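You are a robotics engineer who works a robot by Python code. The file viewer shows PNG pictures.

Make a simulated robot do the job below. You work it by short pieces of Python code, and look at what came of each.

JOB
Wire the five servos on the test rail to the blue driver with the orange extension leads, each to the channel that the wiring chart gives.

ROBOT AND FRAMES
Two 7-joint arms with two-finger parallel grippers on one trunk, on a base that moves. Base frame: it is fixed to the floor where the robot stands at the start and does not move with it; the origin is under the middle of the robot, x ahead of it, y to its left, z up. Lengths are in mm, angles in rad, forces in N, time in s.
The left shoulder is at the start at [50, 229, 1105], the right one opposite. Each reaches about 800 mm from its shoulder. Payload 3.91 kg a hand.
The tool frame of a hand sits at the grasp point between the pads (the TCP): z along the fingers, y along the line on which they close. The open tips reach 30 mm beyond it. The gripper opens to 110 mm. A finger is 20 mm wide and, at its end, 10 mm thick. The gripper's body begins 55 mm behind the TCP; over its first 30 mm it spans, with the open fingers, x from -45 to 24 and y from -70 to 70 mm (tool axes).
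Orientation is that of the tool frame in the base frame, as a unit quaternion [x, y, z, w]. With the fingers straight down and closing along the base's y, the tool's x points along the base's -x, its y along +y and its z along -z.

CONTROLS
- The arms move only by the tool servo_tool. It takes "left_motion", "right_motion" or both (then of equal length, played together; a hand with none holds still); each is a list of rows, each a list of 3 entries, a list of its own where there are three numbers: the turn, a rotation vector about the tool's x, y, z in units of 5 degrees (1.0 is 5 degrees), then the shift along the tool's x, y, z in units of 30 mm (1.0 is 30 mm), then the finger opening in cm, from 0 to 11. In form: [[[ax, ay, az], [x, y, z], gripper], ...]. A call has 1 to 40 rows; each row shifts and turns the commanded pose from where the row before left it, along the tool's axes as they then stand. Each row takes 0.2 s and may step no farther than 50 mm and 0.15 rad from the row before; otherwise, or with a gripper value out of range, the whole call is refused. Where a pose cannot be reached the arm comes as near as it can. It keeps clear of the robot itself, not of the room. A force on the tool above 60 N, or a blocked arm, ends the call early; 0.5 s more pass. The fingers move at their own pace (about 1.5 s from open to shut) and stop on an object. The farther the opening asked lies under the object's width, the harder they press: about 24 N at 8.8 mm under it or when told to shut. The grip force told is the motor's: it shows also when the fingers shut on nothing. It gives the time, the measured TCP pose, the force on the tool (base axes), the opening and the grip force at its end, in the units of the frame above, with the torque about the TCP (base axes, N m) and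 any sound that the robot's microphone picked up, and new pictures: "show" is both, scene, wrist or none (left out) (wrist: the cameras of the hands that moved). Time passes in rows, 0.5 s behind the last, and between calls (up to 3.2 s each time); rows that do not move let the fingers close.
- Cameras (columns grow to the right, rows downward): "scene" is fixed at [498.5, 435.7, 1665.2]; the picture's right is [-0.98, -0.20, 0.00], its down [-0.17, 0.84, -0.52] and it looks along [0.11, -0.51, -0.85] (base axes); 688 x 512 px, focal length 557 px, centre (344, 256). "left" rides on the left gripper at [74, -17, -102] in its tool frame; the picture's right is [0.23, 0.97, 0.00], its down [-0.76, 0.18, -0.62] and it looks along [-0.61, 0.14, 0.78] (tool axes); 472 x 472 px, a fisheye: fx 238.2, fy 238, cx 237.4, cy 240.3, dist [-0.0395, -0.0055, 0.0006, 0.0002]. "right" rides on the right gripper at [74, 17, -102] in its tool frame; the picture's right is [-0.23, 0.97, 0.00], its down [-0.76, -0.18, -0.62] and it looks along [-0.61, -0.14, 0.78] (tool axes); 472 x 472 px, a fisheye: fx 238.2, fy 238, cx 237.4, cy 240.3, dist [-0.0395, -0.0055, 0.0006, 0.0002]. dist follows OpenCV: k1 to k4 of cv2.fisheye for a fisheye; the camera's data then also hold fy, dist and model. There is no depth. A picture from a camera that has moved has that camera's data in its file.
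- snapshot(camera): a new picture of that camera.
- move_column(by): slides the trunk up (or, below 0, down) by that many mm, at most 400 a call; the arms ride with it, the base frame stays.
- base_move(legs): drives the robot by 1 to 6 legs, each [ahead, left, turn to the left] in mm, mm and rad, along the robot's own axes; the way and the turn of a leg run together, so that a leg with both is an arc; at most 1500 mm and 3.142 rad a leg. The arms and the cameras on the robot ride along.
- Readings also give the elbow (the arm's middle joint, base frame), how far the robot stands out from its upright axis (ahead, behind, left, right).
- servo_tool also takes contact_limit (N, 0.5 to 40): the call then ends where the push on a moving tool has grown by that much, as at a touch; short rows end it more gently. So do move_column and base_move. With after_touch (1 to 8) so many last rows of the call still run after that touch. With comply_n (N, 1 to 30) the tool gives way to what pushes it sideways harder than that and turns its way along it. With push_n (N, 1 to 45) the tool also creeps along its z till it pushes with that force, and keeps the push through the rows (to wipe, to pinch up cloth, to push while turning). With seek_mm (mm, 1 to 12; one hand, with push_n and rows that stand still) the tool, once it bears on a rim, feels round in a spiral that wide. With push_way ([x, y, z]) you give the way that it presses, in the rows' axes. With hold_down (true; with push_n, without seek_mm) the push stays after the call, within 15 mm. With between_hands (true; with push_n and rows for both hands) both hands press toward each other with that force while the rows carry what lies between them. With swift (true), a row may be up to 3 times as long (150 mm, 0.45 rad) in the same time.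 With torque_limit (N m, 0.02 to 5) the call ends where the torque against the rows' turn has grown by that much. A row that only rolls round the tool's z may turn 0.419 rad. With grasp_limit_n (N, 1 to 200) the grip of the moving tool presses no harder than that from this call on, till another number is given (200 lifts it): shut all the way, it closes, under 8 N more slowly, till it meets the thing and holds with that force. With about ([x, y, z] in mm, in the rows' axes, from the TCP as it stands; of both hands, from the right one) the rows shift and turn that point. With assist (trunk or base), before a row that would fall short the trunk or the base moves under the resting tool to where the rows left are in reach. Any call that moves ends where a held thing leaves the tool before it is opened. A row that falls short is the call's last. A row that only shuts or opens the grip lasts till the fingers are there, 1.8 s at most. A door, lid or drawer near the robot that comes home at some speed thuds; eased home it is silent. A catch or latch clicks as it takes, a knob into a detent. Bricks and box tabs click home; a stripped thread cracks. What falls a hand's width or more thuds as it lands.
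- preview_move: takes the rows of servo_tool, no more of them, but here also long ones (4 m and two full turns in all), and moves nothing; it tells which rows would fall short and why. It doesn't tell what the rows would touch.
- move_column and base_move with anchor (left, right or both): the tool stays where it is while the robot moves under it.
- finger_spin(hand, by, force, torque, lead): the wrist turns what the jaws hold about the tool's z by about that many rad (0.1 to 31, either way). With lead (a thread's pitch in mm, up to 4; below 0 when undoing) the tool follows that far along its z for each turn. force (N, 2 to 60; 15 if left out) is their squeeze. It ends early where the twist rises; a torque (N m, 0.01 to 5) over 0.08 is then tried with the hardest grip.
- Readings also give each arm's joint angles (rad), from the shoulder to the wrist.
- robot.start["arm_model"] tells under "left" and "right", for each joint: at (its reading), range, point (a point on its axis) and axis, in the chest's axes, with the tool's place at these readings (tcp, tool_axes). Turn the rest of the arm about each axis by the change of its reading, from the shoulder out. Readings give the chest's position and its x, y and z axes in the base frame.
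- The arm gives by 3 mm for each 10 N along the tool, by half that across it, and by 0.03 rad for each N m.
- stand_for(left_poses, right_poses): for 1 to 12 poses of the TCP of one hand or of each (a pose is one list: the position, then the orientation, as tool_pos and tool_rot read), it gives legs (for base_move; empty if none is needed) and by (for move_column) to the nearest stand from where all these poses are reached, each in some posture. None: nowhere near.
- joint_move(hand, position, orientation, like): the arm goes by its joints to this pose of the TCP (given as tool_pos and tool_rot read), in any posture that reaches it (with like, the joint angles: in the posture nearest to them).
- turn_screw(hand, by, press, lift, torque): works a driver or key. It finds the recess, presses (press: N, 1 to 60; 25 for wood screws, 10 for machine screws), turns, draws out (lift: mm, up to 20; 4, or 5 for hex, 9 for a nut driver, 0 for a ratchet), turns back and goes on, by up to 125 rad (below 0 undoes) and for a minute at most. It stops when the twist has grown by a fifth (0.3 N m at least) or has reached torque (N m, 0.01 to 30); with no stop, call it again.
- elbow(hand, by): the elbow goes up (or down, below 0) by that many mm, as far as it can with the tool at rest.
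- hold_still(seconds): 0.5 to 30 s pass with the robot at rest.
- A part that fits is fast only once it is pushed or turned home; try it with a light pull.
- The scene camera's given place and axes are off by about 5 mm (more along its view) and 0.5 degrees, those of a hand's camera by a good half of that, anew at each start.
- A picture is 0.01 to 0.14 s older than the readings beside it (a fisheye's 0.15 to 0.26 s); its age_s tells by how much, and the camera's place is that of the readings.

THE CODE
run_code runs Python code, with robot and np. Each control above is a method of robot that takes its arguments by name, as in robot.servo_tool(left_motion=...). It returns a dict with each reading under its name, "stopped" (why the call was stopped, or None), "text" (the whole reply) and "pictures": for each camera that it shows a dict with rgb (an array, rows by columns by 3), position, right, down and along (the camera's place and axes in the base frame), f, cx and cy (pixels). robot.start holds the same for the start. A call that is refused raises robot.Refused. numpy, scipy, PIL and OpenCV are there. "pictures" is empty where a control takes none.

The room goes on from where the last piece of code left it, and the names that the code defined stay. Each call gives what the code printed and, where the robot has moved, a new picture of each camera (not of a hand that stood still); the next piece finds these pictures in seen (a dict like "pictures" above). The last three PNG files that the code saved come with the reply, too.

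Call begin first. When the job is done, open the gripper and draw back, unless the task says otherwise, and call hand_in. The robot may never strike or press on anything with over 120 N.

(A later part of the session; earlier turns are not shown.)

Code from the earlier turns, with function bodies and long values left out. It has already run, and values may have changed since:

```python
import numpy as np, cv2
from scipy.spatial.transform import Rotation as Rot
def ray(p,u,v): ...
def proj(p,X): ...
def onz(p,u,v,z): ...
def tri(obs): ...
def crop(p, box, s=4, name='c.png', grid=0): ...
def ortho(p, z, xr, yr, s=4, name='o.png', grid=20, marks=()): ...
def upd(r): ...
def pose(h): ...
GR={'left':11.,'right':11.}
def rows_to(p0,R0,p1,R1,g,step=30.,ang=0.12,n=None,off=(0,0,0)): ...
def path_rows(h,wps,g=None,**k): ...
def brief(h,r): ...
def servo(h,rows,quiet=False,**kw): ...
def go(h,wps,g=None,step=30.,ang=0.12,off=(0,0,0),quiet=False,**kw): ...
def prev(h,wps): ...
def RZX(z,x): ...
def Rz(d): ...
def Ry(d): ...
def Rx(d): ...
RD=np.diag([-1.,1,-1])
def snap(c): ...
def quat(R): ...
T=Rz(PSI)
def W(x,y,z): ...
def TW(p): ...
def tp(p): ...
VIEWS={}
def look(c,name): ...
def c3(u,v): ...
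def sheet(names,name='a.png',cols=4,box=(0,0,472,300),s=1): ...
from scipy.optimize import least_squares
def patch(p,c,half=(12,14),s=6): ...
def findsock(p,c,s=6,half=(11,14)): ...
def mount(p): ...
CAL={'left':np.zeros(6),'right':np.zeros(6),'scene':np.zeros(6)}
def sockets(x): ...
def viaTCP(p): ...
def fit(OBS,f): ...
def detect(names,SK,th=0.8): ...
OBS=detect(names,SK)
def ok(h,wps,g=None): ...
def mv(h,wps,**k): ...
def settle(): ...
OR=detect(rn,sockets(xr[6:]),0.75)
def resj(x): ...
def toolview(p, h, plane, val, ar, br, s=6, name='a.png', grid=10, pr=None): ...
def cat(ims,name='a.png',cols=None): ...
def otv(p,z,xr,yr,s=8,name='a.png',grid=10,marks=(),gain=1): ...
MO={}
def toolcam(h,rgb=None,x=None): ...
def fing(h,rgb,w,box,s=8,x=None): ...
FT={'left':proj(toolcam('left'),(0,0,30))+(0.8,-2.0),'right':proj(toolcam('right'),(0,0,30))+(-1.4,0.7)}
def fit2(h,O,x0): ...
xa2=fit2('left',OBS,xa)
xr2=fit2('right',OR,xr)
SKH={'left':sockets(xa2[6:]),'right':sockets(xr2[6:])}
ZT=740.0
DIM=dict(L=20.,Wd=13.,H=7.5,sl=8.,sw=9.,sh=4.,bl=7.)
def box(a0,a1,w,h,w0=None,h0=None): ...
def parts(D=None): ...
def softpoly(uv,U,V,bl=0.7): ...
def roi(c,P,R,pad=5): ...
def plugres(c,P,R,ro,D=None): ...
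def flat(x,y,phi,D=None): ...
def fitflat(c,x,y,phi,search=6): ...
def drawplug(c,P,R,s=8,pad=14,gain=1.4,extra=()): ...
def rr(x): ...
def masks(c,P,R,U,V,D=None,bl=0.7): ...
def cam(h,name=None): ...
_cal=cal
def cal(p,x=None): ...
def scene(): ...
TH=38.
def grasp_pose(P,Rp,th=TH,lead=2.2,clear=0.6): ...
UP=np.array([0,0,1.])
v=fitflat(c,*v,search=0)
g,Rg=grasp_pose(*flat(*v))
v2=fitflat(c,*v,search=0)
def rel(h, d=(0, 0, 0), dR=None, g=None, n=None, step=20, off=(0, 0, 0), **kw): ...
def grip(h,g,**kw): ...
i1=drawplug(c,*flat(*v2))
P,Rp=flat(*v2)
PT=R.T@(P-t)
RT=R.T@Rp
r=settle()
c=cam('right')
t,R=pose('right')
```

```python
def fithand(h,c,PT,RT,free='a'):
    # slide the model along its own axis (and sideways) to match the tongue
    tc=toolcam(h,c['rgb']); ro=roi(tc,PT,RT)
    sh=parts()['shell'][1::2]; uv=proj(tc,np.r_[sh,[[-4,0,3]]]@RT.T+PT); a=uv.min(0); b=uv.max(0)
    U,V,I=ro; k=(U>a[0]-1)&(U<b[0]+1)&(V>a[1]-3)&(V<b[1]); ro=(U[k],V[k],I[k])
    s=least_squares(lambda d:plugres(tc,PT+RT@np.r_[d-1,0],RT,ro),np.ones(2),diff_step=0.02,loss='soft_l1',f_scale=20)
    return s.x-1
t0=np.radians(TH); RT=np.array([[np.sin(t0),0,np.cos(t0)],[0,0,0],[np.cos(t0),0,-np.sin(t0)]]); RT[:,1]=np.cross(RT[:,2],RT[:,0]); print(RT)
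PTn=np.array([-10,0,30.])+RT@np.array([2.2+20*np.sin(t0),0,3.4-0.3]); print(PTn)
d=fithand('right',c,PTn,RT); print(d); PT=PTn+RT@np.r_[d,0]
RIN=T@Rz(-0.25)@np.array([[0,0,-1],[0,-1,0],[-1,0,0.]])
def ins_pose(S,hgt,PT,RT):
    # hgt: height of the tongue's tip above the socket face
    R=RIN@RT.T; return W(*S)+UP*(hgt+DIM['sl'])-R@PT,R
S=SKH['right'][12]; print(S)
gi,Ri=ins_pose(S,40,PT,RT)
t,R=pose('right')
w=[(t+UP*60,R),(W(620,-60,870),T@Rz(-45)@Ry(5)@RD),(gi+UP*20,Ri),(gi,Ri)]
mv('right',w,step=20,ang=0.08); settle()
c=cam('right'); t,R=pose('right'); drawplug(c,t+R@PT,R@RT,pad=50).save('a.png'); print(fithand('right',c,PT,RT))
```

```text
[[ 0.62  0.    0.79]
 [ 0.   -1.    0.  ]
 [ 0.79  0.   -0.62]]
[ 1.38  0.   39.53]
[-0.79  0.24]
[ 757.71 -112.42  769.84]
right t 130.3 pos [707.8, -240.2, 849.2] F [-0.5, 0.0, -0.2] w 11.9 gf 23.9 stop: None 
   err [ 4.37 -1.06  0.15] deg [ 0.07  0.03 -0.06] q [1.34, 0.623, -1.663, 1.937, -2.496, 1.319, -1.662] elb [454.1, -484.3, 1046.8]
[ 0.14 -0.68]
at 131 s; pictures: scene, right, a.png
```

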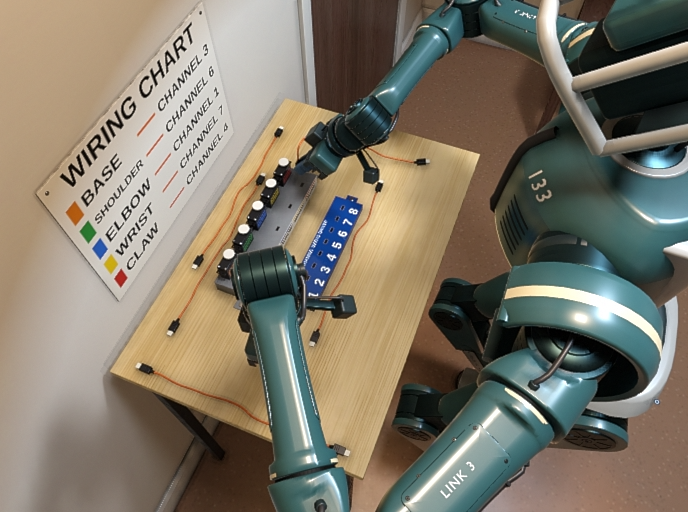

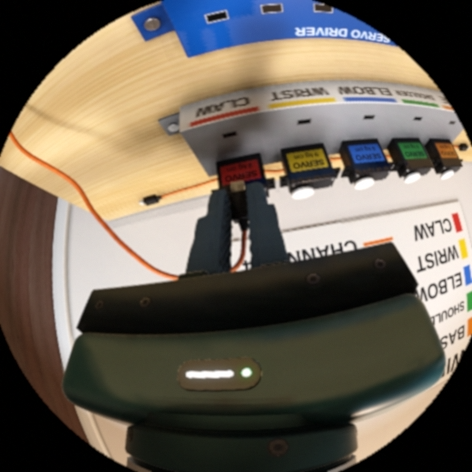

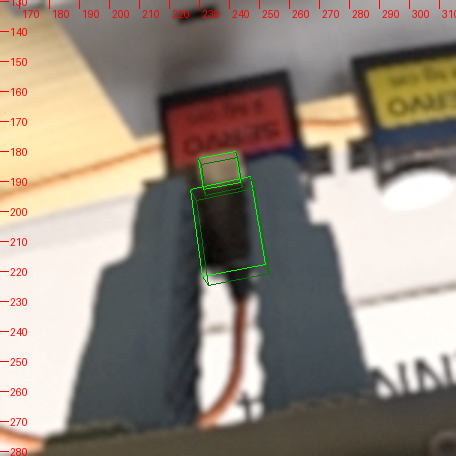

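```python
gi,Ri=ins_pose(S,8,PT,RT)
mv('right',[(gi,Ri)],step=10); settle()
w=[(W(680,200,950),T@Rz(100)@RD),(W(720,150,950),T@Rz(190)@RD),(W(755,90,900),T@Rz(262)@RD)]
print(ok('left',w))
c=cam('right','i1'); t,R=pose('right'); print('tip',TW(t+R@(PT+RT@[8,0,0])))
def sockpoly(S,hx=2.6,hy=5.2): return [W(S[0]+a*hx,S[1]+b*hy,S[2]) for a,b in((1,1),(1,-1),(-1,-1),(-1,1),(1,1))]
drawplug(c,t+R@PT,R@RT,pad=25,extra=[sockpoly(S)]).save('a.png')
for k in (9,10,11,12,5,6,7):
    f=findsock(c,SKH['right'][k]); 
    if f: print(k,f[1],f[2]-SKH['right'][k][:2])
```

```text
right t 132.2 pos [700.3, -238.5, 816.5] F [-0.2, -0.2, 0.2] w 11.9 gf 23.8 stop: None 
   err [-3.13  0.64 -0.55] deg [ 0.07  0.03 -0.06] q [1.281, 0.614, -1.7, 1.913, -2.574, 1.283, -1.623] elb [454.4, -480.4, 1029.0]
True
tip [ 754.51 -112.41  777.17]
9 0.9520321 [-3.09  0.09]
10 0.96740305 [-2.86  0.42]
11 0.9728608 [-2.75  0.65]
12 0.9023692 [-2.59  1.02]
5 0.9771483 [-2.27  0.51]
6 0.95117795 [-2.24  0.52]
7 0.9487639 [-2.13  1.12]
at 133 s; pictures: scene, right, a.png
```

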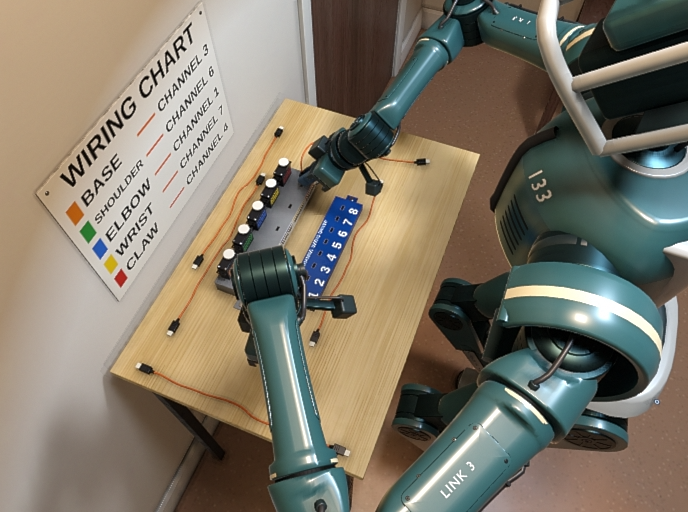

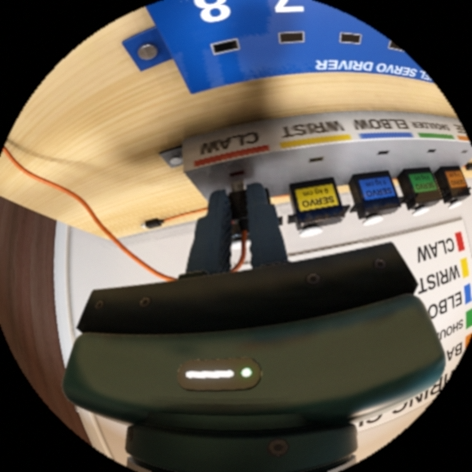

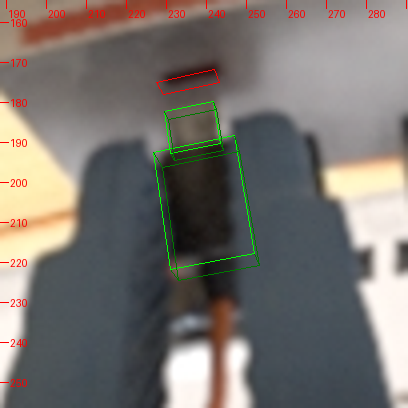

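```python
def pert(c,d,ctr=None):
    q=dict(c); dR=Rot.from_rotvec(np.asarray(d[3:6])/1000).as_matrix(); ctr=c['position'] if ctr is None else ctr
    q['position']=ctr+dR@(c['position']-ctr)+d[:3]
    for k in('right','down','along'): q[k]=dR@c[k]
    return q
def avgraw(p):
    h=p['cam']; q=dict(p); q['position']=(p['position']+p['tcp']+p['R']@MO[h][0])/2
    C=Rot.from_matrix([np.stack([p['right'],p['down'],p['along']],1),p['R']@MO[h][1]]).mean().as_matrix(); q['right'],q['down'],q['along']=C.T; return q
g=dict(VIEWS['i1']['given']); g.update(cam='right',tcp=VIEWS['i1']['tcp'],R=VIEWS['i1']['R']); VIEWS['i1g']=g
ALL=OBS+OR+detect(['i1g'],SKH['right'],0.85)+[o for o in detect(['p1','p3','f1'],SKH['left'],0.9)]
ALL=[o for o in ALL if not(o[0]=='p1' and o[1]==0)]
vn=sorted(set(o[0] for o in ALL)); RAW={n:avgraw(VIEWS[n]) for n in vn}
IDX={n:(np.array([o[1] for o in ALL if o[0]==n]),np.array([o[2] for o in ALL if o[0]==n])) for n in vn}
def rba(x,split=False):
    S=sockets(x[12:22])@T.T; out=[]
    for i,n in enumerate(vn):
        c=pert(_cal(RAW[n],x[:6] if RAW[n]['cam']=='left' else x[6:12]),x[22+6*i:28+6*i])
        out.append(((proj(c,S[IDX[n][0]])-IDX[n][1])/0.12).ravel())
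    if split: return out
    pri=(x[22:].reshape(-1,6)/[1,1,0.7,1.8,1.8,1.8]).ravel()
    ft=np.r_[proj(toolcam('left',None,x[:6]),(0,0,30))-FT['left'],proj(toolcam('right',None,x[6:12]),(0,0,30))-FT['right']]/0.4
    return np.concatenate(out+[pri,ft,x[:12]/np.tile([4,4,4,8,8,8],2)])
s=least_squares(rba,np.r_[xa2[:6],xr2[:6],(xa2[6:]+xr2[6:])/2,np.zeros(6*len(vn))],loss='soft_l1',f_scale=2)
print(s.x[:22]); 
for i,(n,e) in enumerate(zip(vn,rba(s.x,True))): print(n,len(e)//2,(e.std()*.12).round(2),s.x[22+6*i:28+6*i])
xba=s.x
```

```text
[  1.02   3.49   5.54  -1.43  -0.17   1.04  -0.81   0.49  -1.95  -4.13   3.7   -3.18 661.83   4.18 757.03  28.99   0.31 756.81   4.   768.84  58.01   0.62]
f1 12 0.08 [-0.14  0.08  0.55 -0.82 -0.19  1.14]
i1g 7 0.18 [-0.14  0.14  0.29  0.67  1.13 -0.72]
p1 6 0.03 [-0.43  0.19 -0.15  0.08  0.57 -0.87]
r0 13 0.04 [ 0.73  0.54  0.56 -0.2  -0.68 -0.16]
r1 13 0.06 [-0.03 -0.47 -0.6  -0.84  0.38 -0.94]
r2 13 0.07 [-0.05 -0.49 -0.14 -0.08  1.2   6.05]
r3 11 0.22 [ 0.31  0.51 -0.1  -0.56 -0.06 -0.15]
r4 11 0.14 [-0.49  0.14  0.09  0.86 -0.47 -0.51]
r5 13 0.11 [-0.81  0.56  0.48 -0.73  0.05  0.37]
r6 10 0.56 [-0.79 -0.26 -0.61 -0.92 -1.88 -0.87]
r7 10 0.13 [-0.67 -0.1   0.67 -0.4  -1.12 -0.87]
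r8 10 0.05 [-0.1  -0.13 -0.58 -0.31  0.44  0.67]
v1 13 0.06 [ 1.12 -0.03  0.39  0.72  1.14  0.81]
v2 13 0.04 [ 0.91  0.66  0.    1.58 -0.01  0.97]
v3 11 0.19 [ 0.14 -0.05 -0.45 -1.01 -0.15 -0.84]
v4 12 0.13 [-0.67  0.48 -0.2   0.37 -0.09 -0.29]
v5 10 0.09 [ 0.6   0.27  0.28 -1.07 -0.57  0.96]
v6 12 0.07 [ 0.57  0.03  0.1   0.37 -0.19 -0.4 ]
v7 10 0.11 [ 0.38 -0.56  0.14 -0.28 -1.63  0.66]
v8 11 0.13 [-0.19 -1.21 -0.8   0.61 -0.16 -6.34]
v9 10 0.08 [-0.13 -0.43  0.02  0.2   1.58  1.57]
at 133 s; pictures: none, as the robot has not moved
```

```python
CAL['left']=xba[:6]; CAL['right']=xba[6:12]; SK=sockets(xba[12:22]); RIN=T@np.array([[0,0,-1],[0,-1,0],[-1,0,0.]])
SN={'BASE':8,'SHOULDER':9,'ELBOW':10,'WRIST':11,'CLAW':12}
USED=set()
def locate(h,skip=(),th=0.88,name=None,verbose=True):
    c=cam(h,name); g=dict(c['given']); g.update(cam=h,tcp=c['tcp'],R=c['R']); c0=_cal(avgraw(g)); c0['raw']=None
    c1=c0
    for it in range(2):
        O=[]
        for k in range(13):
            if k in skip or k in USED: continue
            f=findsock(c1,SK[k],half=(11,13) if it==0 else (8,11))
            if f and f[1]>th: O.append((k,f[0]))
        if not O: d=np.zeros(6); e=np.zeros(1); break
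        ks=[o[0] for o in O]; uv=np.array([o[1] for o in O])
        s=least_squares(lambda d:np.r_[((proj(pert(c0,d),SK[ks]@T.T)-uv)/0.15).ravel(),d/[1.3,1.3,0.9,1.8,1.8,3]],np.zeros(6),loss='soft_l1',f_scale=1.5)
        d=s.x; e=s.fun[:-6]*.15; c1=pert(c0,d)
    tc=toolcam(h); R=np.stack([c1[k] for k in('right','down','along')],1)@np.stack([tc[k] for k in('right','down','along')],1).T
    t=c1['position']-R@tc['position']; c1['tcp'],c1['R']=t,R
    if verbose: print(' locate',h,[o[0] for o in O],'rms %.2f'%e.std(),'vs reading',TW(t-pose(h)[0]))
    return c1,t,R
c,t,R=locate('right'); S=SK[12]; print('tip-S',TW(t+R@(PT+RT@[8,0,0]))-S, 'axis',TW(R@RT[:,0]))
w=[(W(680,200,950),T@Rz(100)@RD),(W(720,150,950),T@Rz(190)@RD),(W(755,80,900),T@Rz(262)@RD)]
mv('left',w,g=11); settle()
cl,_,_=locate('left',name='side1'); drawplug(cl,t+R@PT,R@RT,pad=20,extra=[sockpoly(S)]).save('a.png')
```

```text
locate right [5, 6, 7, 9, 10, 11, 12] rms 0.17 vs reading [ 0.48 -0.54 -0.09]
tip-S [-1.79 -0.95  8.22] axis [-0.  0. -1.]
left t 140.9 pos [756.3, -53.5, 901.3] F [0.6, 0.9, 0.7] w 110.0 gf 0.1 stop: None 
   err [-1.03  0.14  1.3 ] deg [ 0.27 -0.37 -0.13] q [1.487, 0.372, -1.494, 1.375, -1.663, 1.602, 2.433] elb [621.7, 213.2, 1083.6]
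 locate left [0, 1, 2, 3, 4, 5, 6, 8, 9, 10, 11] rms 0.10 vs reading [-0.   -0.39  0.45]
at 141 s; pictures: scene, left, a.png
```

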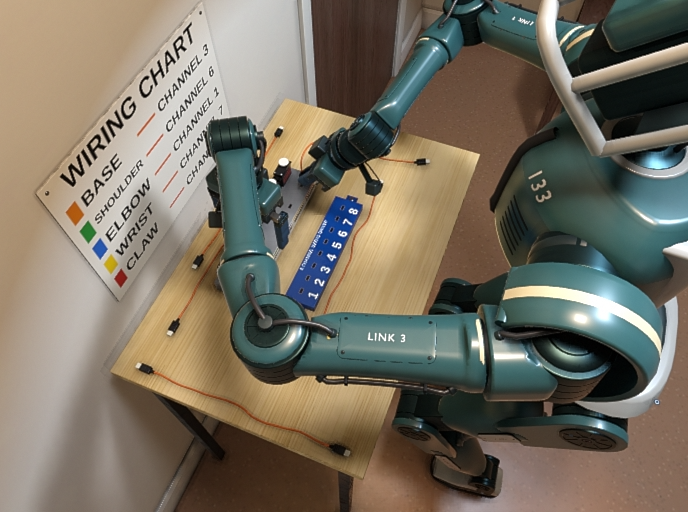

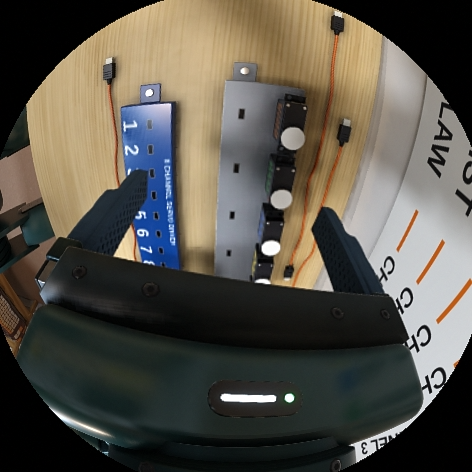

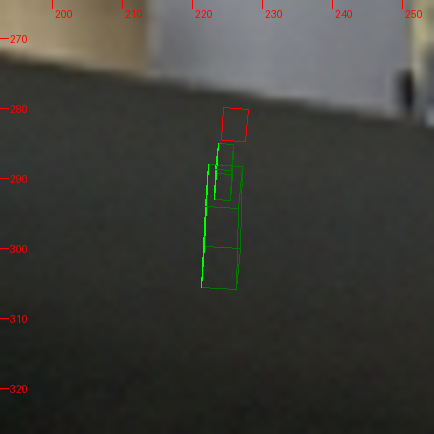

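```python
mv('left',[(W(752,30,900),T@Rz(262)@Ry(-45)@RD),(W(750,10,865),T@Rz(262)@Ry(-45)@RD)],g=1.0); settle()
cl,_,_=locate('left',name='side1'); drawplug(cl,t+R@PT,R@RT,pad=14,extra=[sockpoly(S)]).save('a.png')
```

```text
left t 143.6 pos [741.1, -121.3, 864.4] F [0.3, 0.2, 0.1] w 10.0 gf 0.0 stop: None 
   err [ 0.97  0.38 -0.6 ] deg [-0.32  0.42  0.07] q [1.129, 0.438, -1.197, 1.304, -1.332, 1.176, 2.093] elb [596.0, 241.1, 991.2]
 locate left [2, 3, 4, 5, 6, 7, 9, 10, 11, 12] rms 0.13 vs reading [-0.17  0.37 -0.11]
at 144 s; pictures: scene, left, a.png
```

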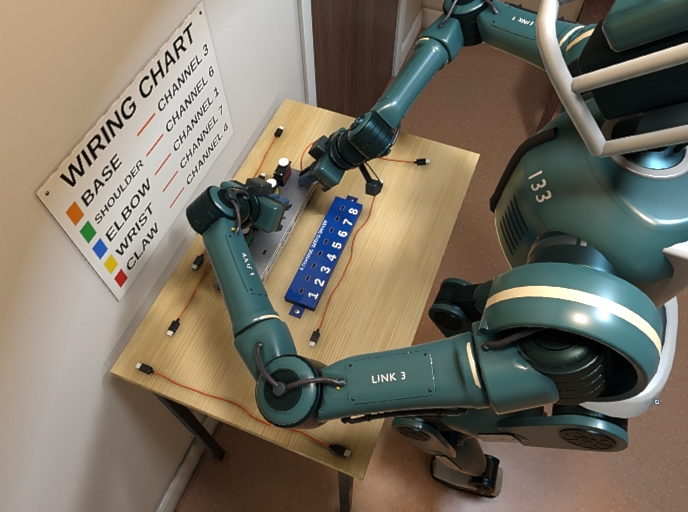

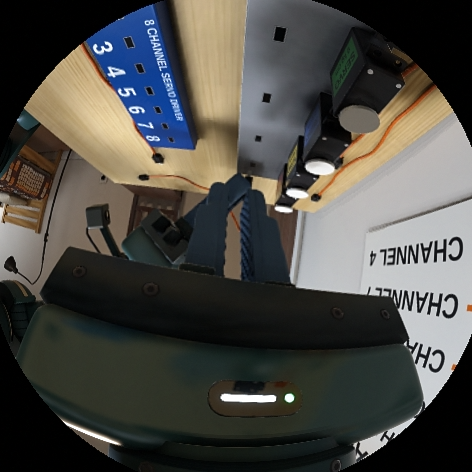

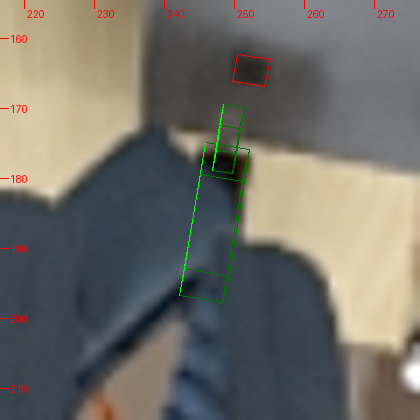

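```python
def tipoff(h,k,PT,RT,**kw):
    c,t,R=locate(h,**kw); e=TW(t+R@(PT+RT@[8,0,0]))-SK[k]
    print(' tip-S',e,'rot err deg',np.degrees(TW(Rot.from_matrix(R@RT@RIN.T).as_rotvec()))); return e,c,t,R
e,c,t,R=tipoff('right',12,PT,RT)
rel('right',(-e[0],-e[1],3-e[2]),step=3); settle()
e,c,t,R=tipoff('right',12,PT,RT,skip=(12,)); i1=drawplug(c,t+R@PT,R@RT,pad=14,extra=[sockpoly(S)])
cl,_,_=locate('left',skip=(12,)); cat([i1,drawplug(cl,t+R@PT,R@RT,pad=14,extra=[sockpoly(S)])])
```

```text
locate right [5, 6, 7, 9, 10, 11, 12] rms 0.19 vs reading [ 0.51 -0.57 -0.15]
 tip-S [-1.66 -0.98  8.36] rot err deg [ 0.06  0.11 -0.38]
right t 144.7 pos [701.7, -237.5, 813.7] F [0.0, -0.5, -0.1] w 11.9 gf 24.0 stop: None 
 locate right [5, 6, 7, 9, 10, 11] rms 0.21 vs reading [ 0.42 -0.57 -2.09]
 tip-S [-0.73  0.42  3.69] rot err deg [ 0.01  0.18 -0.36]
 locate left [2, 3, 4, 5, 6, 7, 9, 10, 11] rms 0.08 vs reading [-0.22  0.25 -0.06]
at 145 s; pictures: scene, right, a.png
```

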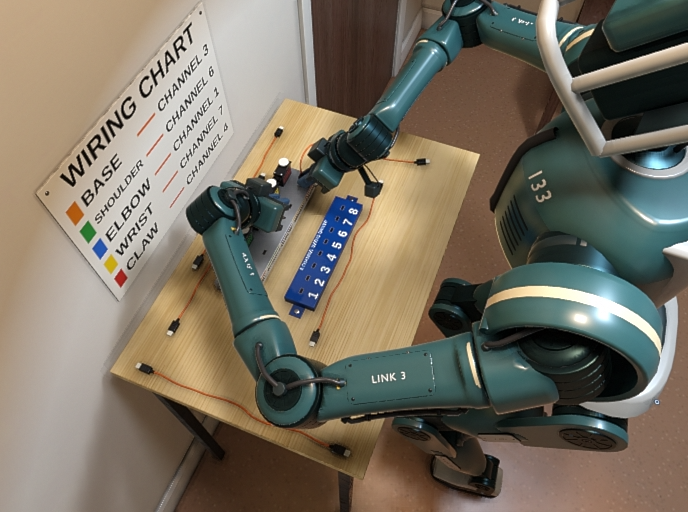

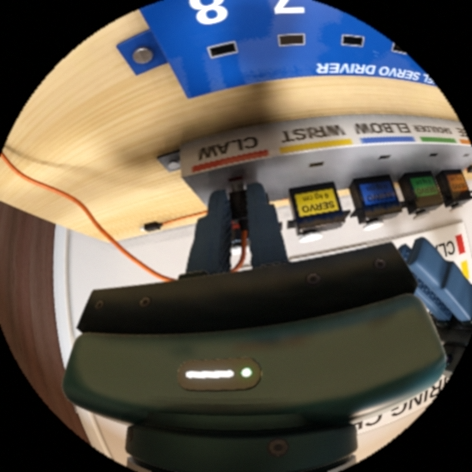

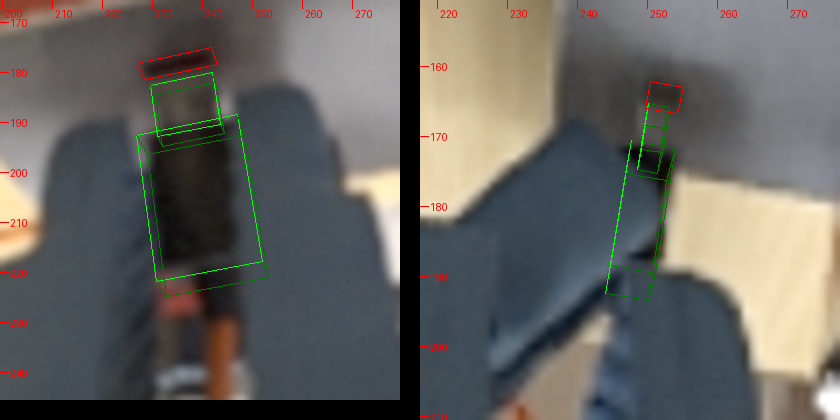

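```python
rel('right',(0.5,-0.4,0))
r=rel('right',(0,0,-13),step=0.7,contact_limit=5); print(r['text'])
settle(); e,c,t,R=tipoff('right',12,PT,RT,skip=(12,)); i1=drawplug(c,t+R@PT,R@RT,pad=14,extra=[sockpoly(S)])
cl,_,_=locate('left',skip=(12,)); cat([i1,drawplug(cl,t+R@PT,R@RT,pad=14,extra=[sockpoly(S)])])
```

```text
right t 145.6 pos [702.4, -237.3, 812.5] F [-0.7, -0.4, 0.5] w 11.9 gf 23.7 stop: None 
right t 149.2 pos [703.3, -237.7, 805.8] F [0.7, -0.4, 0.4] w 11.9 gf 24.1 stop: stopped in row 16 (right hand): the force on the tool changed by as much as was asked; the commanded pose now lies on the row's line, as far along as the tool got 
time_s: 149.2
left_tool_pos: [741.1, -121.3, 864.4]
left_tool_rot: [0.746, 0.543, -0.313, 0.224]
left_force: [0.3, -0.3, 0.3]
left_torque: [-0.01, 0.02, 0.02]
left_grip_width: 10.0
left_finger_force: 0.0
left_joint angles: [1.129, 0.44, -1.199, 1.304, -1.332, 1.175, 2.094]
left_elbow: [596.0, 241.1, 991.2]
right_tool_pos: [703.3, -237.7, 805.8]
right_tool_rot: [0.087, 0.941, -0.029, 0.326]
right_force: [0.7, -0.4, 0.4]
right_torque: [0.01, 0.02, 0.02]
right_grip_width: 11.9
right_finger_force: 24.1
right_joint angles: [1.271, 0.602, -1.719, 1.888, -2.599, 1.262, -1.609]
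right_elbow: [456.1, -481.2, 1025.3]
right joints allow a turn about the tool's z of: [5.061, -2.094]
trunk travel left (down, up): [-328.0, 175.0]
robot x, y, heading: [223.7, -42.7, -0.179]
stands out: [591.0, 295.0, 416.0, 450.0]
chest position: [225.8, -40.8, 1107.6]
chest axes: [[0.9839, -0.1787, 0.0], [0.1787, 0.9839, 0.0], [0.0, 0.0, 1.0]]
stopped in row 16 (right hand): the force on the tool changed by as much as was asked; the commanded pose now lies on the row's line, as far along as the tool got
 locate right [5, 6, 7, 9, 10, 11] rms 0.27 vs reading [-0.28 -1.   -0.66]
 tip-S [ 0.39 -0.06 -2.87] rot err deg [ 0.01 -0.1  -0.4 ]
 locate left [2, 3, 4, 5, 6, 7, 9, 10, 11] rms 0.08 vs reading [-0.19  0.31 -0.12]
at 150 s; pictures: scene, right, a.png
```

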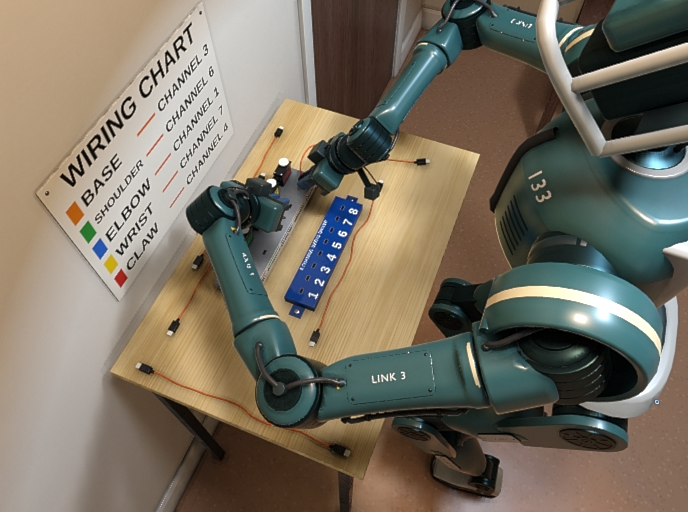

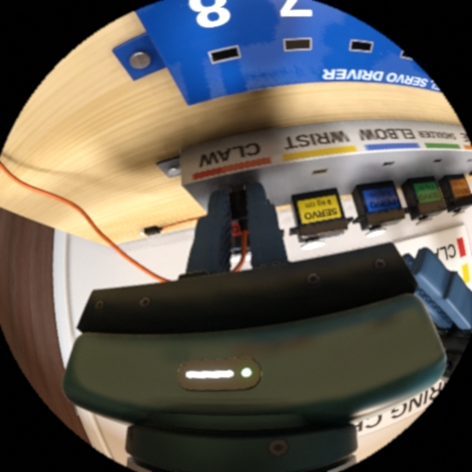

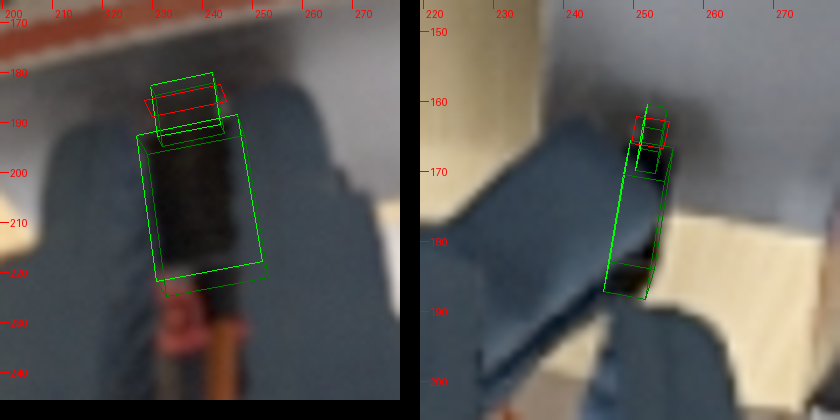

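```python
r=rel('right',(0,0,-11),step=0.6,contact_limit=14); print([l for l in r['text'].split('\n') if not l.startswith(('left','chest','trunk','robot','stands'))])
settle(); e,c,t,R=tipoff('right',12,PT,RT,skip=(12,)); i1=drawplug(c,t+R@PT,R@RT,pad=14,extra=[sockpoly(S)],gain=2)
cl,_,_=locate('left',skip=(12,)); cat([i1,drawplug(cl,t+R@PT,R@RT,pad=14,extra=[sockpoly(S)],gain=2)])
```

```text
right t 153.7 pos [702.6, -238.1, 800.6] F [-0.4, 0.3, 10.6] w 11.9 gf 24.1 stop: None SOUND [('heard', 'snap')]
['time_s: 153.7', 'right_tool_pos: [702.6, -238.1, 800.6]', 'right_tool_rot: [0.087, 0.939, -0.029, 0.331]', 'right_force: [-0.4, 0.3, 10.6]', 'right_torque: [-0.12, -0.12, -0.01]', 'right_grip_width: 11.9', 'right_finger_force: 24.1', 'right_joint angles: [1.255, 0.602, -1.726, 1.883, -2.628, 1.25, -1.597]', 'right_elbow: [451.6, -475.0, 1020.9]', "right joints allow a turn about the tool's z of: [5.061, -2.094]", 'heard: snap']
 locate right [5, 6, 7, 9, 10, 11] rms 0.16 vs reading [-0.12 -0.62 -1.31]
 tip-S [ 0.4  -0.07 -8.43] rot err deg [ 0.15 -0.8  -0.35]
 locate left [2, 3, 4, 5, 6, 7, 9, 10, 11] rms 0.07 vs reading [-0.18  0.3  -0.09]
at 154 s; pictures: scene, right, a.png
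```

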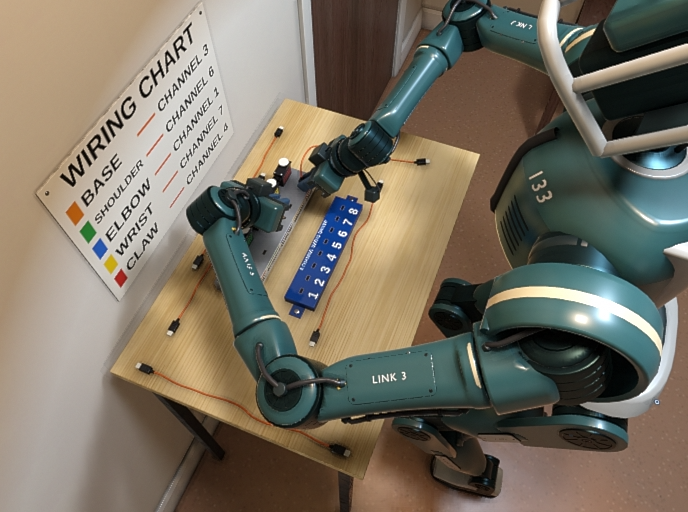

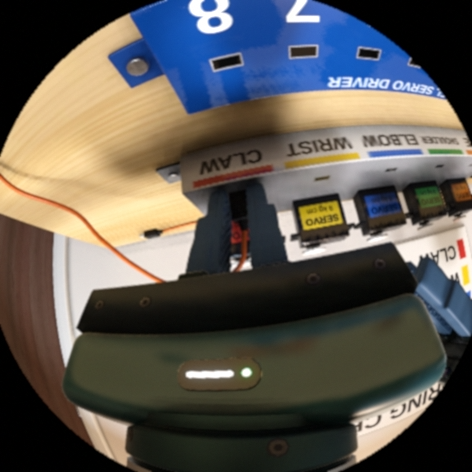

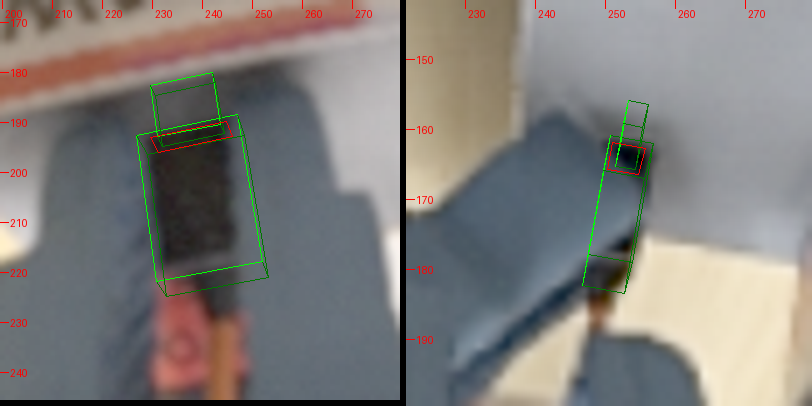

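```python
r=rel('right',(0,0,2.6),step=1); r=settle(); brief('right',r)
r=rel('right',(0,0,0.8),step=1); r=settle(); brief('right',r)
r=rel('right',(0,0,-0.7),step=1)
grip('right',2.2); settle()
USED.add(12)
r=rel('right',(-30,0,38),step=8,contact_limit=4); settle()
c,t,R=locate('right')
def seated(k): return W(*SK[k]),RIN
i1=drawplug(c,*seated(12),pad=14,gain=2); cl,_,_=locate('left'); cat([i1,drawplug(cl,*seated(12),pad=14,gain=2)])
```

```text
right t 155.0 pos [702.6, -238.0, 800.7] F [0.5, -0.2, 5.8] w 11.9 gf 24.1 stop: None 
right t 155.5 pos [702.6, -238.0, 800.7] F [0.5, -1.5, 6.5] w 11.9 gf 24.1 stop: None 
right t 155.8 pos [702.6, -238.0, 800.7] F [-0.2, -1.3, 6.0] w 11.9 gf 24.2 stop: None 
right t 156.3 pos [702.6, -238.0, 800.7] F [-0.2, -0.8, 6.2] w 11.9 gf 23.8 stop: None 
right t 156.6 pos [702.6, -238.0, 800.7] F [-0.3, -0.1, 6.0] w 11.9 gf 23.8 stop: None 
right t 157.8 pos [702.6, -238.0, 800.8] F [0.3, 0.2, -0.1] w 21.9 gf 0.2 stop: None 
right t 160.7 pos [674.5, -232.6, 833.9] F [0.0, 0.4, 0.3] w 21.9 gf 0.0 stop: None 
 locate right [4, 5, 6, 7, 8, 9, 10, 11] rms 0.19 vs reading [-0.13 -1.05 -0.24]
 locate left [2, 3, 4, 5, 6, 7, 9, 10, 11] rms 0.08 vs reading [-0.15  0.24 -0.06]
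at 161 s; pictures: scene, right, a.png
```

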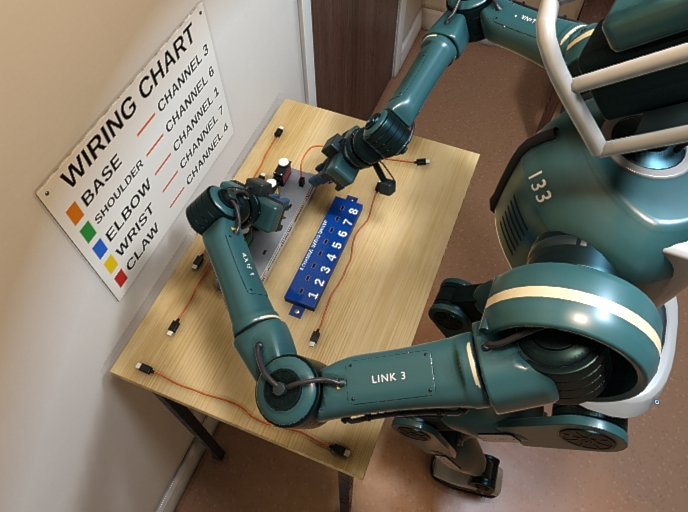

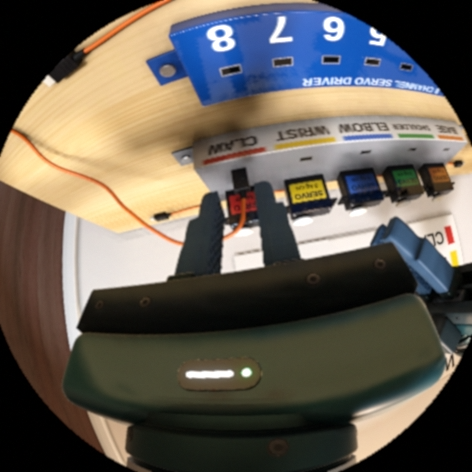

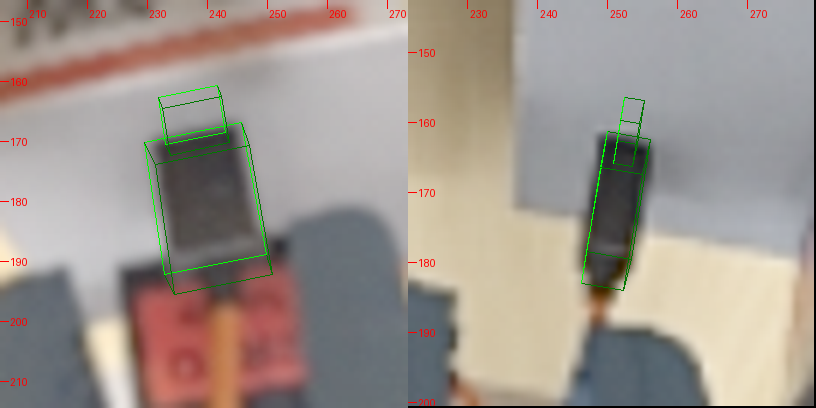

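```python
mv('left',[(W(740,100,930),T@Rz(262)@Ry(-20)@RD),(W(680,220,950),T@Rz(180)@RD),(W(560,330,980),T@Rz(90)@RD)],quiet=True)
mv('right',[(W(660,-110,900),T@Ry(-15)@RD),(W(620,-100,920),T@RD)]); settle()
def overview(name='a.png',z=745,s=1.8):
    c=scene(); otv(c,z,(430,950),(-380,380),s=s,name=name,grid=50); return c
cs=overview()
```

```text
right t 169.8 pos [592.7, -208.8, 921.9] F [0.4, 0.4, -0.5] w 21.9 gf 0.1 stop: None 
   err [-0.16 -1.62  1.9 ] deg [0.12 0.1  0.23] q [1.477, 0.611, -1.454, 1.997, -1.613, 1.658, -1.768] elb [465.7, -479.7, 1084.7]
at 170 s; pictures: scene, right, left, a.png
```

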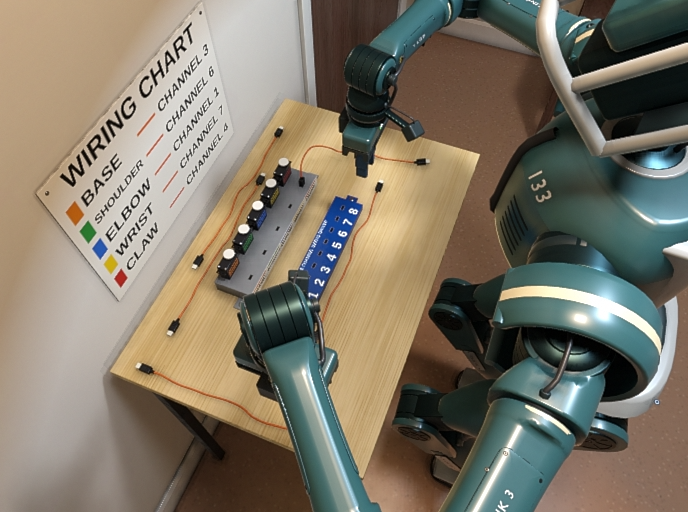

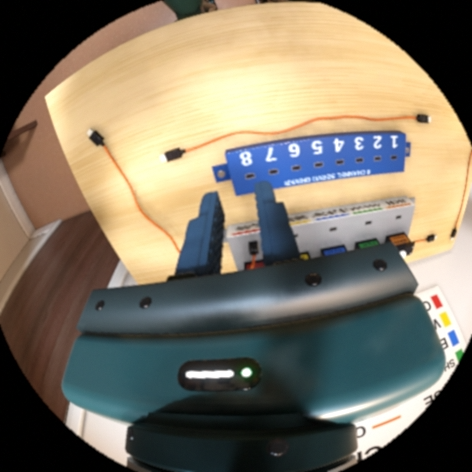

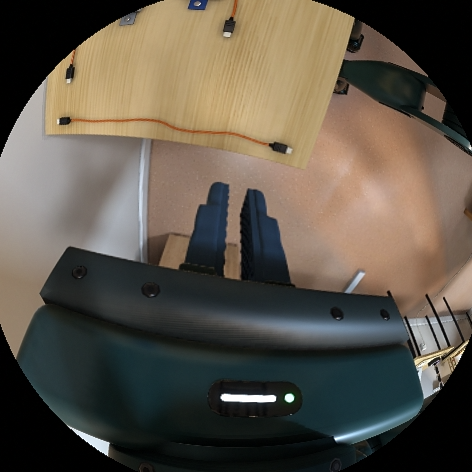

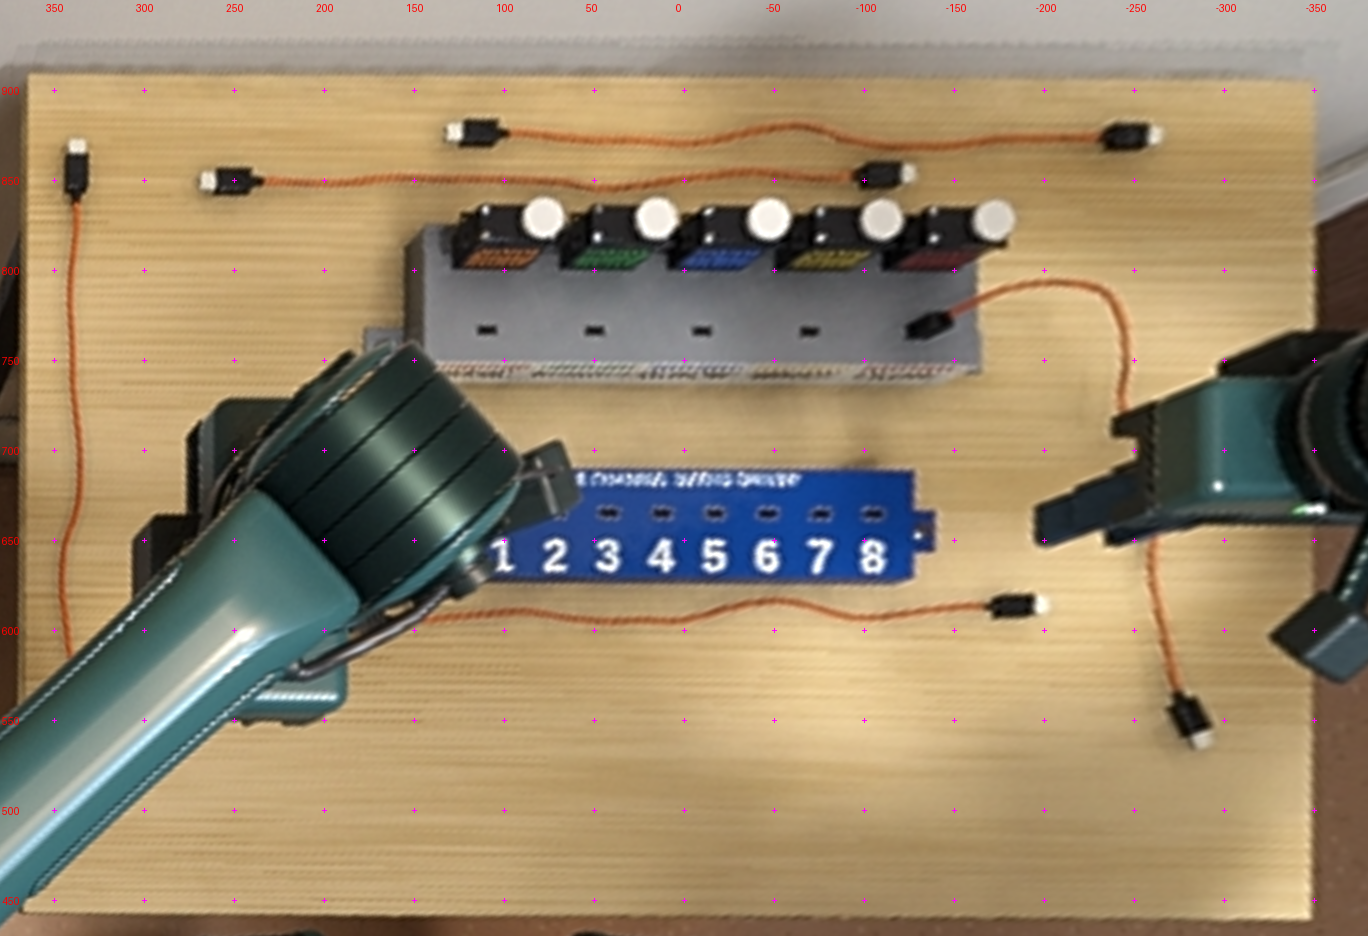

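```python
def mkRT(th):
    t0=np.radians(th); RT=np.array([[np.sin(t0),0,np.cos(t0)],[0,0,0],[np.cos(t0),0,-np.sin(t0)]]); RT[:,1]=np.cross(RT[:,2],RT[:,0]); return RT
def hover(h,v,via=(),th=TH,g=3.0,search=6,hgt=45):
    gp,Rg=grasp_pose(*flat(*v),th=th)
    mv(h,list(via)+[(gp+UP*hgt,Rg)],g=g); settle()
    c=cam(h); v=fitflat(c,*v,search=search); print('plug',v); drawplug(c,*flat(*v),pad=25).save('a.png'); return v
HELD={}
def pick(h,v,th=TH,lift=25,op=2.5):
    gp,Rg=grasp_pose(*flat(*v),th=th)
    mv(h,[(gp+UP*9,Rg)],g=op,step=12,quiet=True); settle()
    c=cam(h); v=fitflat(c,*v,search=0); print('plug',v); ims=[drawplug(c,*flat(*v))]
    gp,Rg=grasp_pose(*flat(*v),th=th)
    go(h,[(gp+UP*5,Rg)],step=5,quiet=True)
    r=rel(h,(0,0,-11),step=1,contact_limit=2.5); settle()
    t,R=pose(h); C0=TW(t+R@[-10,0,30]); print('corner',C0)
    if not r['stopped'] or C0[2]>744: cat(ims); raise RuntimeError('unexpected touch height')
    c=cam(h); c['position']=c['position']+UP*(ZT+0.2-C0[2]); t=t+UP*(ZT+0.2-C0[2])
    v=fitflat(c,*v,search=0); ims.append(drawplug(c,*flat(*v)))
    gp,Rg=grasp_pose(*flat(*v),th=th); d=TW(gp-t); print('plug',v,'trim',d)
    if np.hypot(*d[:2])>1.0:
        rel(h,(0,0,2),quiet=True); rel(h,(d[0],d[1],0),quiet=True); rel(h,(0,0,-5),step=0.7,contact_limit=2.5,quiet=True)
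    grip(h,0.0); r=settle()
    if not 10.5<r[h+'_grip_width']<13.5: cat(ims); raise RuntimeError('odd width')
    RT=mkRT(th); PTn=np.array([-10,0,30.])+RT@np.array([2.2+20*np.sin(np.radians(th)),0,3.1])
    c=cam(h); d=fithand(h,c,PTn,RT); PT=PTn+RT@np.r_[d,0]; print('in hand',d); ims.append(drawplug(toolcam(h,c['rgb']),PT,RT))
    if lift:
        rel(h,(0,0,lift),step=8); settle(); c=cam(h); print('after lift',fithand(h,c,PT,RT)); ims.append(drawplug(toolcam(h,c['rgb']),PT,RT))
    HELD[h]=(PT,RT); cat(ims,cols=2 if len(ims)>3 else 3); return v
mv('left',[(W(470,400,1000),T@Rz(40)@RD)])
v=hover('right',(605,186,90.5),via=[(W(590,40,900),T@Rz(-60)@Ry(25)@RD)])
```

```text
left t 172.4 pos [533.0, 311.6, 1002.7] F [0.6, -0.4, 0.0] w 10.0 gf 0.0 stop: None 
   err [0.14 0.22 2.7 ] deg [-0.34  0.38 -0.47] q [1.522, 1.861, -1.178, 2.349, -1.306, 1.805, -1.925] elb [299.0, 485.5, 1119.2]
right t 176.1 pos [620.4, 44.3, 809.2] F [-0.1, -1.0, 0.4] w 30.0 gf 0.2 stop: None 
   err [-2.51 -1.17 -2.75] deg [-0.17  0.14  0.46] q [0.927, 0.241, -1.408, 1.658, -1.913, 0.74, -0.356] elb [466.6, -372.9, 926.9]
plug [604.63 185.44  89.7 ]
at 177 s; pictures: scene, right, left, a.png
```

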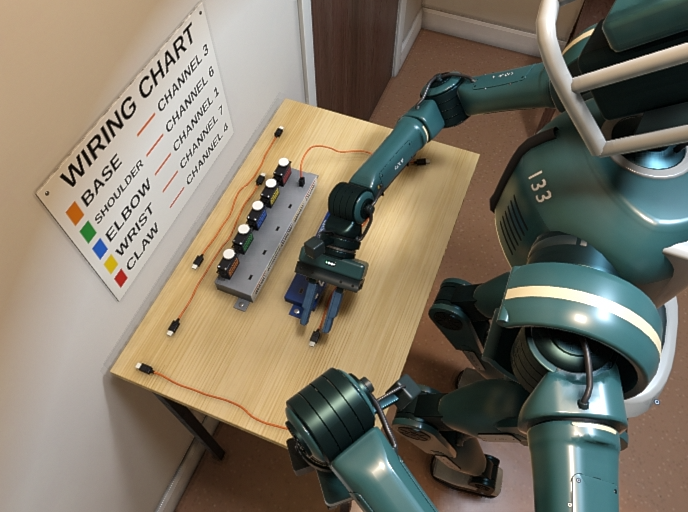

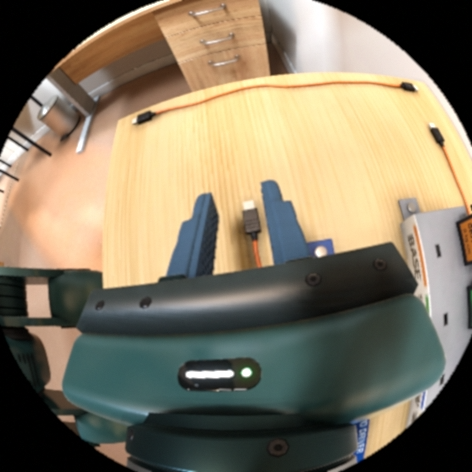

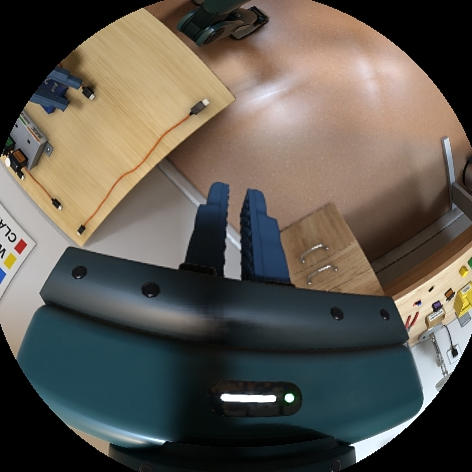

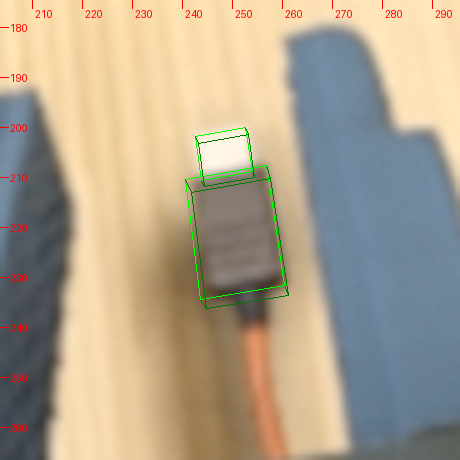

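```python
v=pick('right',v)
```

```text
plug [605.83 187.28  91.39]
right t 181.1 pos [622.4, 45.6, 765.4] F [-1.1, 0.7, 1.4] w 25.0 gf 0.1 stop: stopped in row 9 (right hand): the force on the tool changed by as much as was asked; the commanded pose now lies on the row's line, as far along as the tool got 
corner [604.2  171.67 739.25]
plug [603.4  187.24  92.28] trim [-0.09  1.23  0.5 ]
right t 185.5 pos [624.3, 45.9, 767.1] F [0.7, 0.5, 0.5] w 12.0 gf 24.1 stop: None 
in hand [-0.18  0.34]
right t 187.3 pos [624.3, 46.2, 790.5] F [0.6, -0.8, 0.2] w 12.0 gf 23.8 stop: None 
after lift [-0.03 -0.04]
at 188 s; pictures: scene, right, a.png
```

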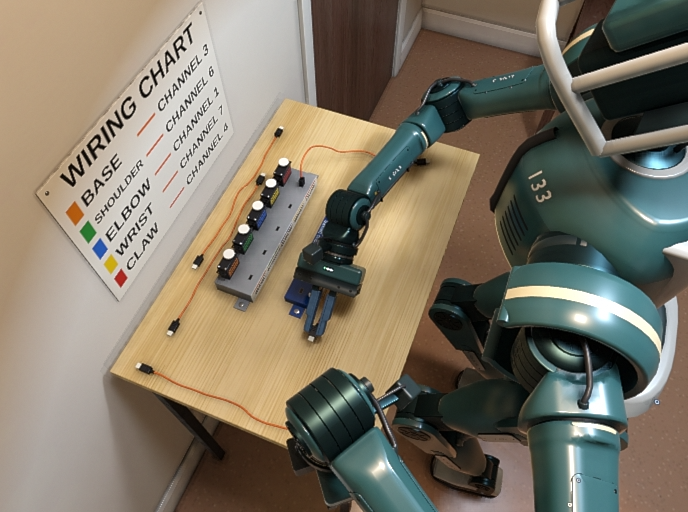

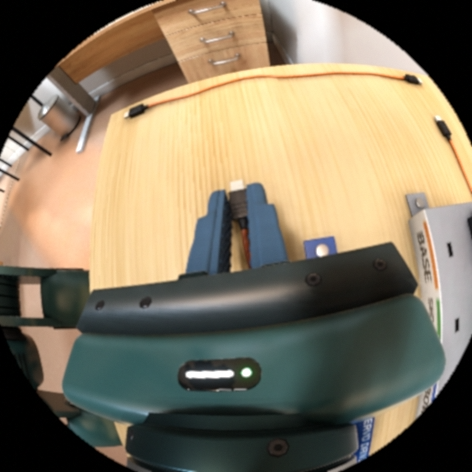

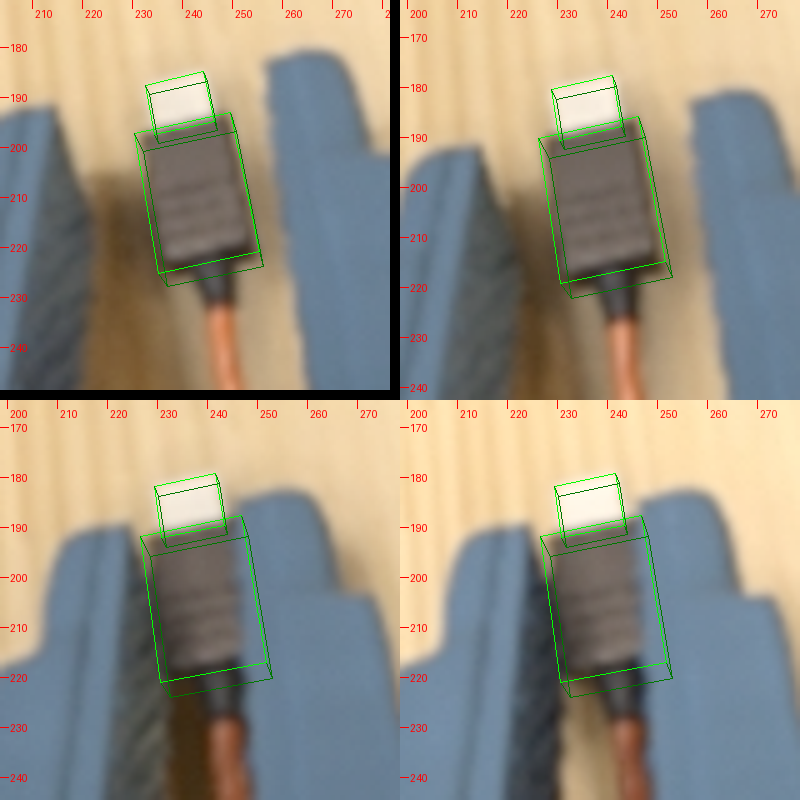

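```python
def plugpose(h,x,y,z,phi,pitch):
    # pose of hand so that the held plug's front is at x,y,z with heading phi (of its axis when level) and pitched down
    PT,RT=HELD[h]; R=T@Rz(phi)@Ry(pitch)@RT.T; return W(x,y,z)-R@PT,R
def above(h,k,via=(),hgt=30):
    PT,RT=HELD[h]; gi,Ri=ins_pose(SK[k],hgt,PT,RT)
    mv(h,list(via)+[(gi+UP*25,Ri),(gi,Ri)],step=20,ang=0.08); settle()
    e,c,t,R=tipoff(h,k,PT,RT); drawplug(c,t+R@PT,R@RT,pad=40,extra=[sockpoly(SK[k])]).save('a.png'); return e
e=above('right',11,via=[plugpose('right',600,130,870,90,10),plugpose('right',640,20,880,135,55)])
```

```text
right t 195.1 pos [710.9, -180.2, 839.1] F [0.2, -0.3, -0.1] w 12.0 gf 23.7 stop: None 
   err [-1.84  1.28  0.44] deg [-0.   -0.32  0.16] q [1.522, 0.398, -1.908, 1.854, -2.423, 1.258, -1.431] elb [506.1, -427.7, 1089.2]
 locate right [4, 5, 6, 7, 8, 9, 10, 11] rms 0.09 vs reading [-0.1  -0.18 -1.39]
 tip-S [-2.09  0.7  29.32] rot err deg [ 0.12 -0.16  0.22]
at 196 s; pictures: scene, right, a.png
```

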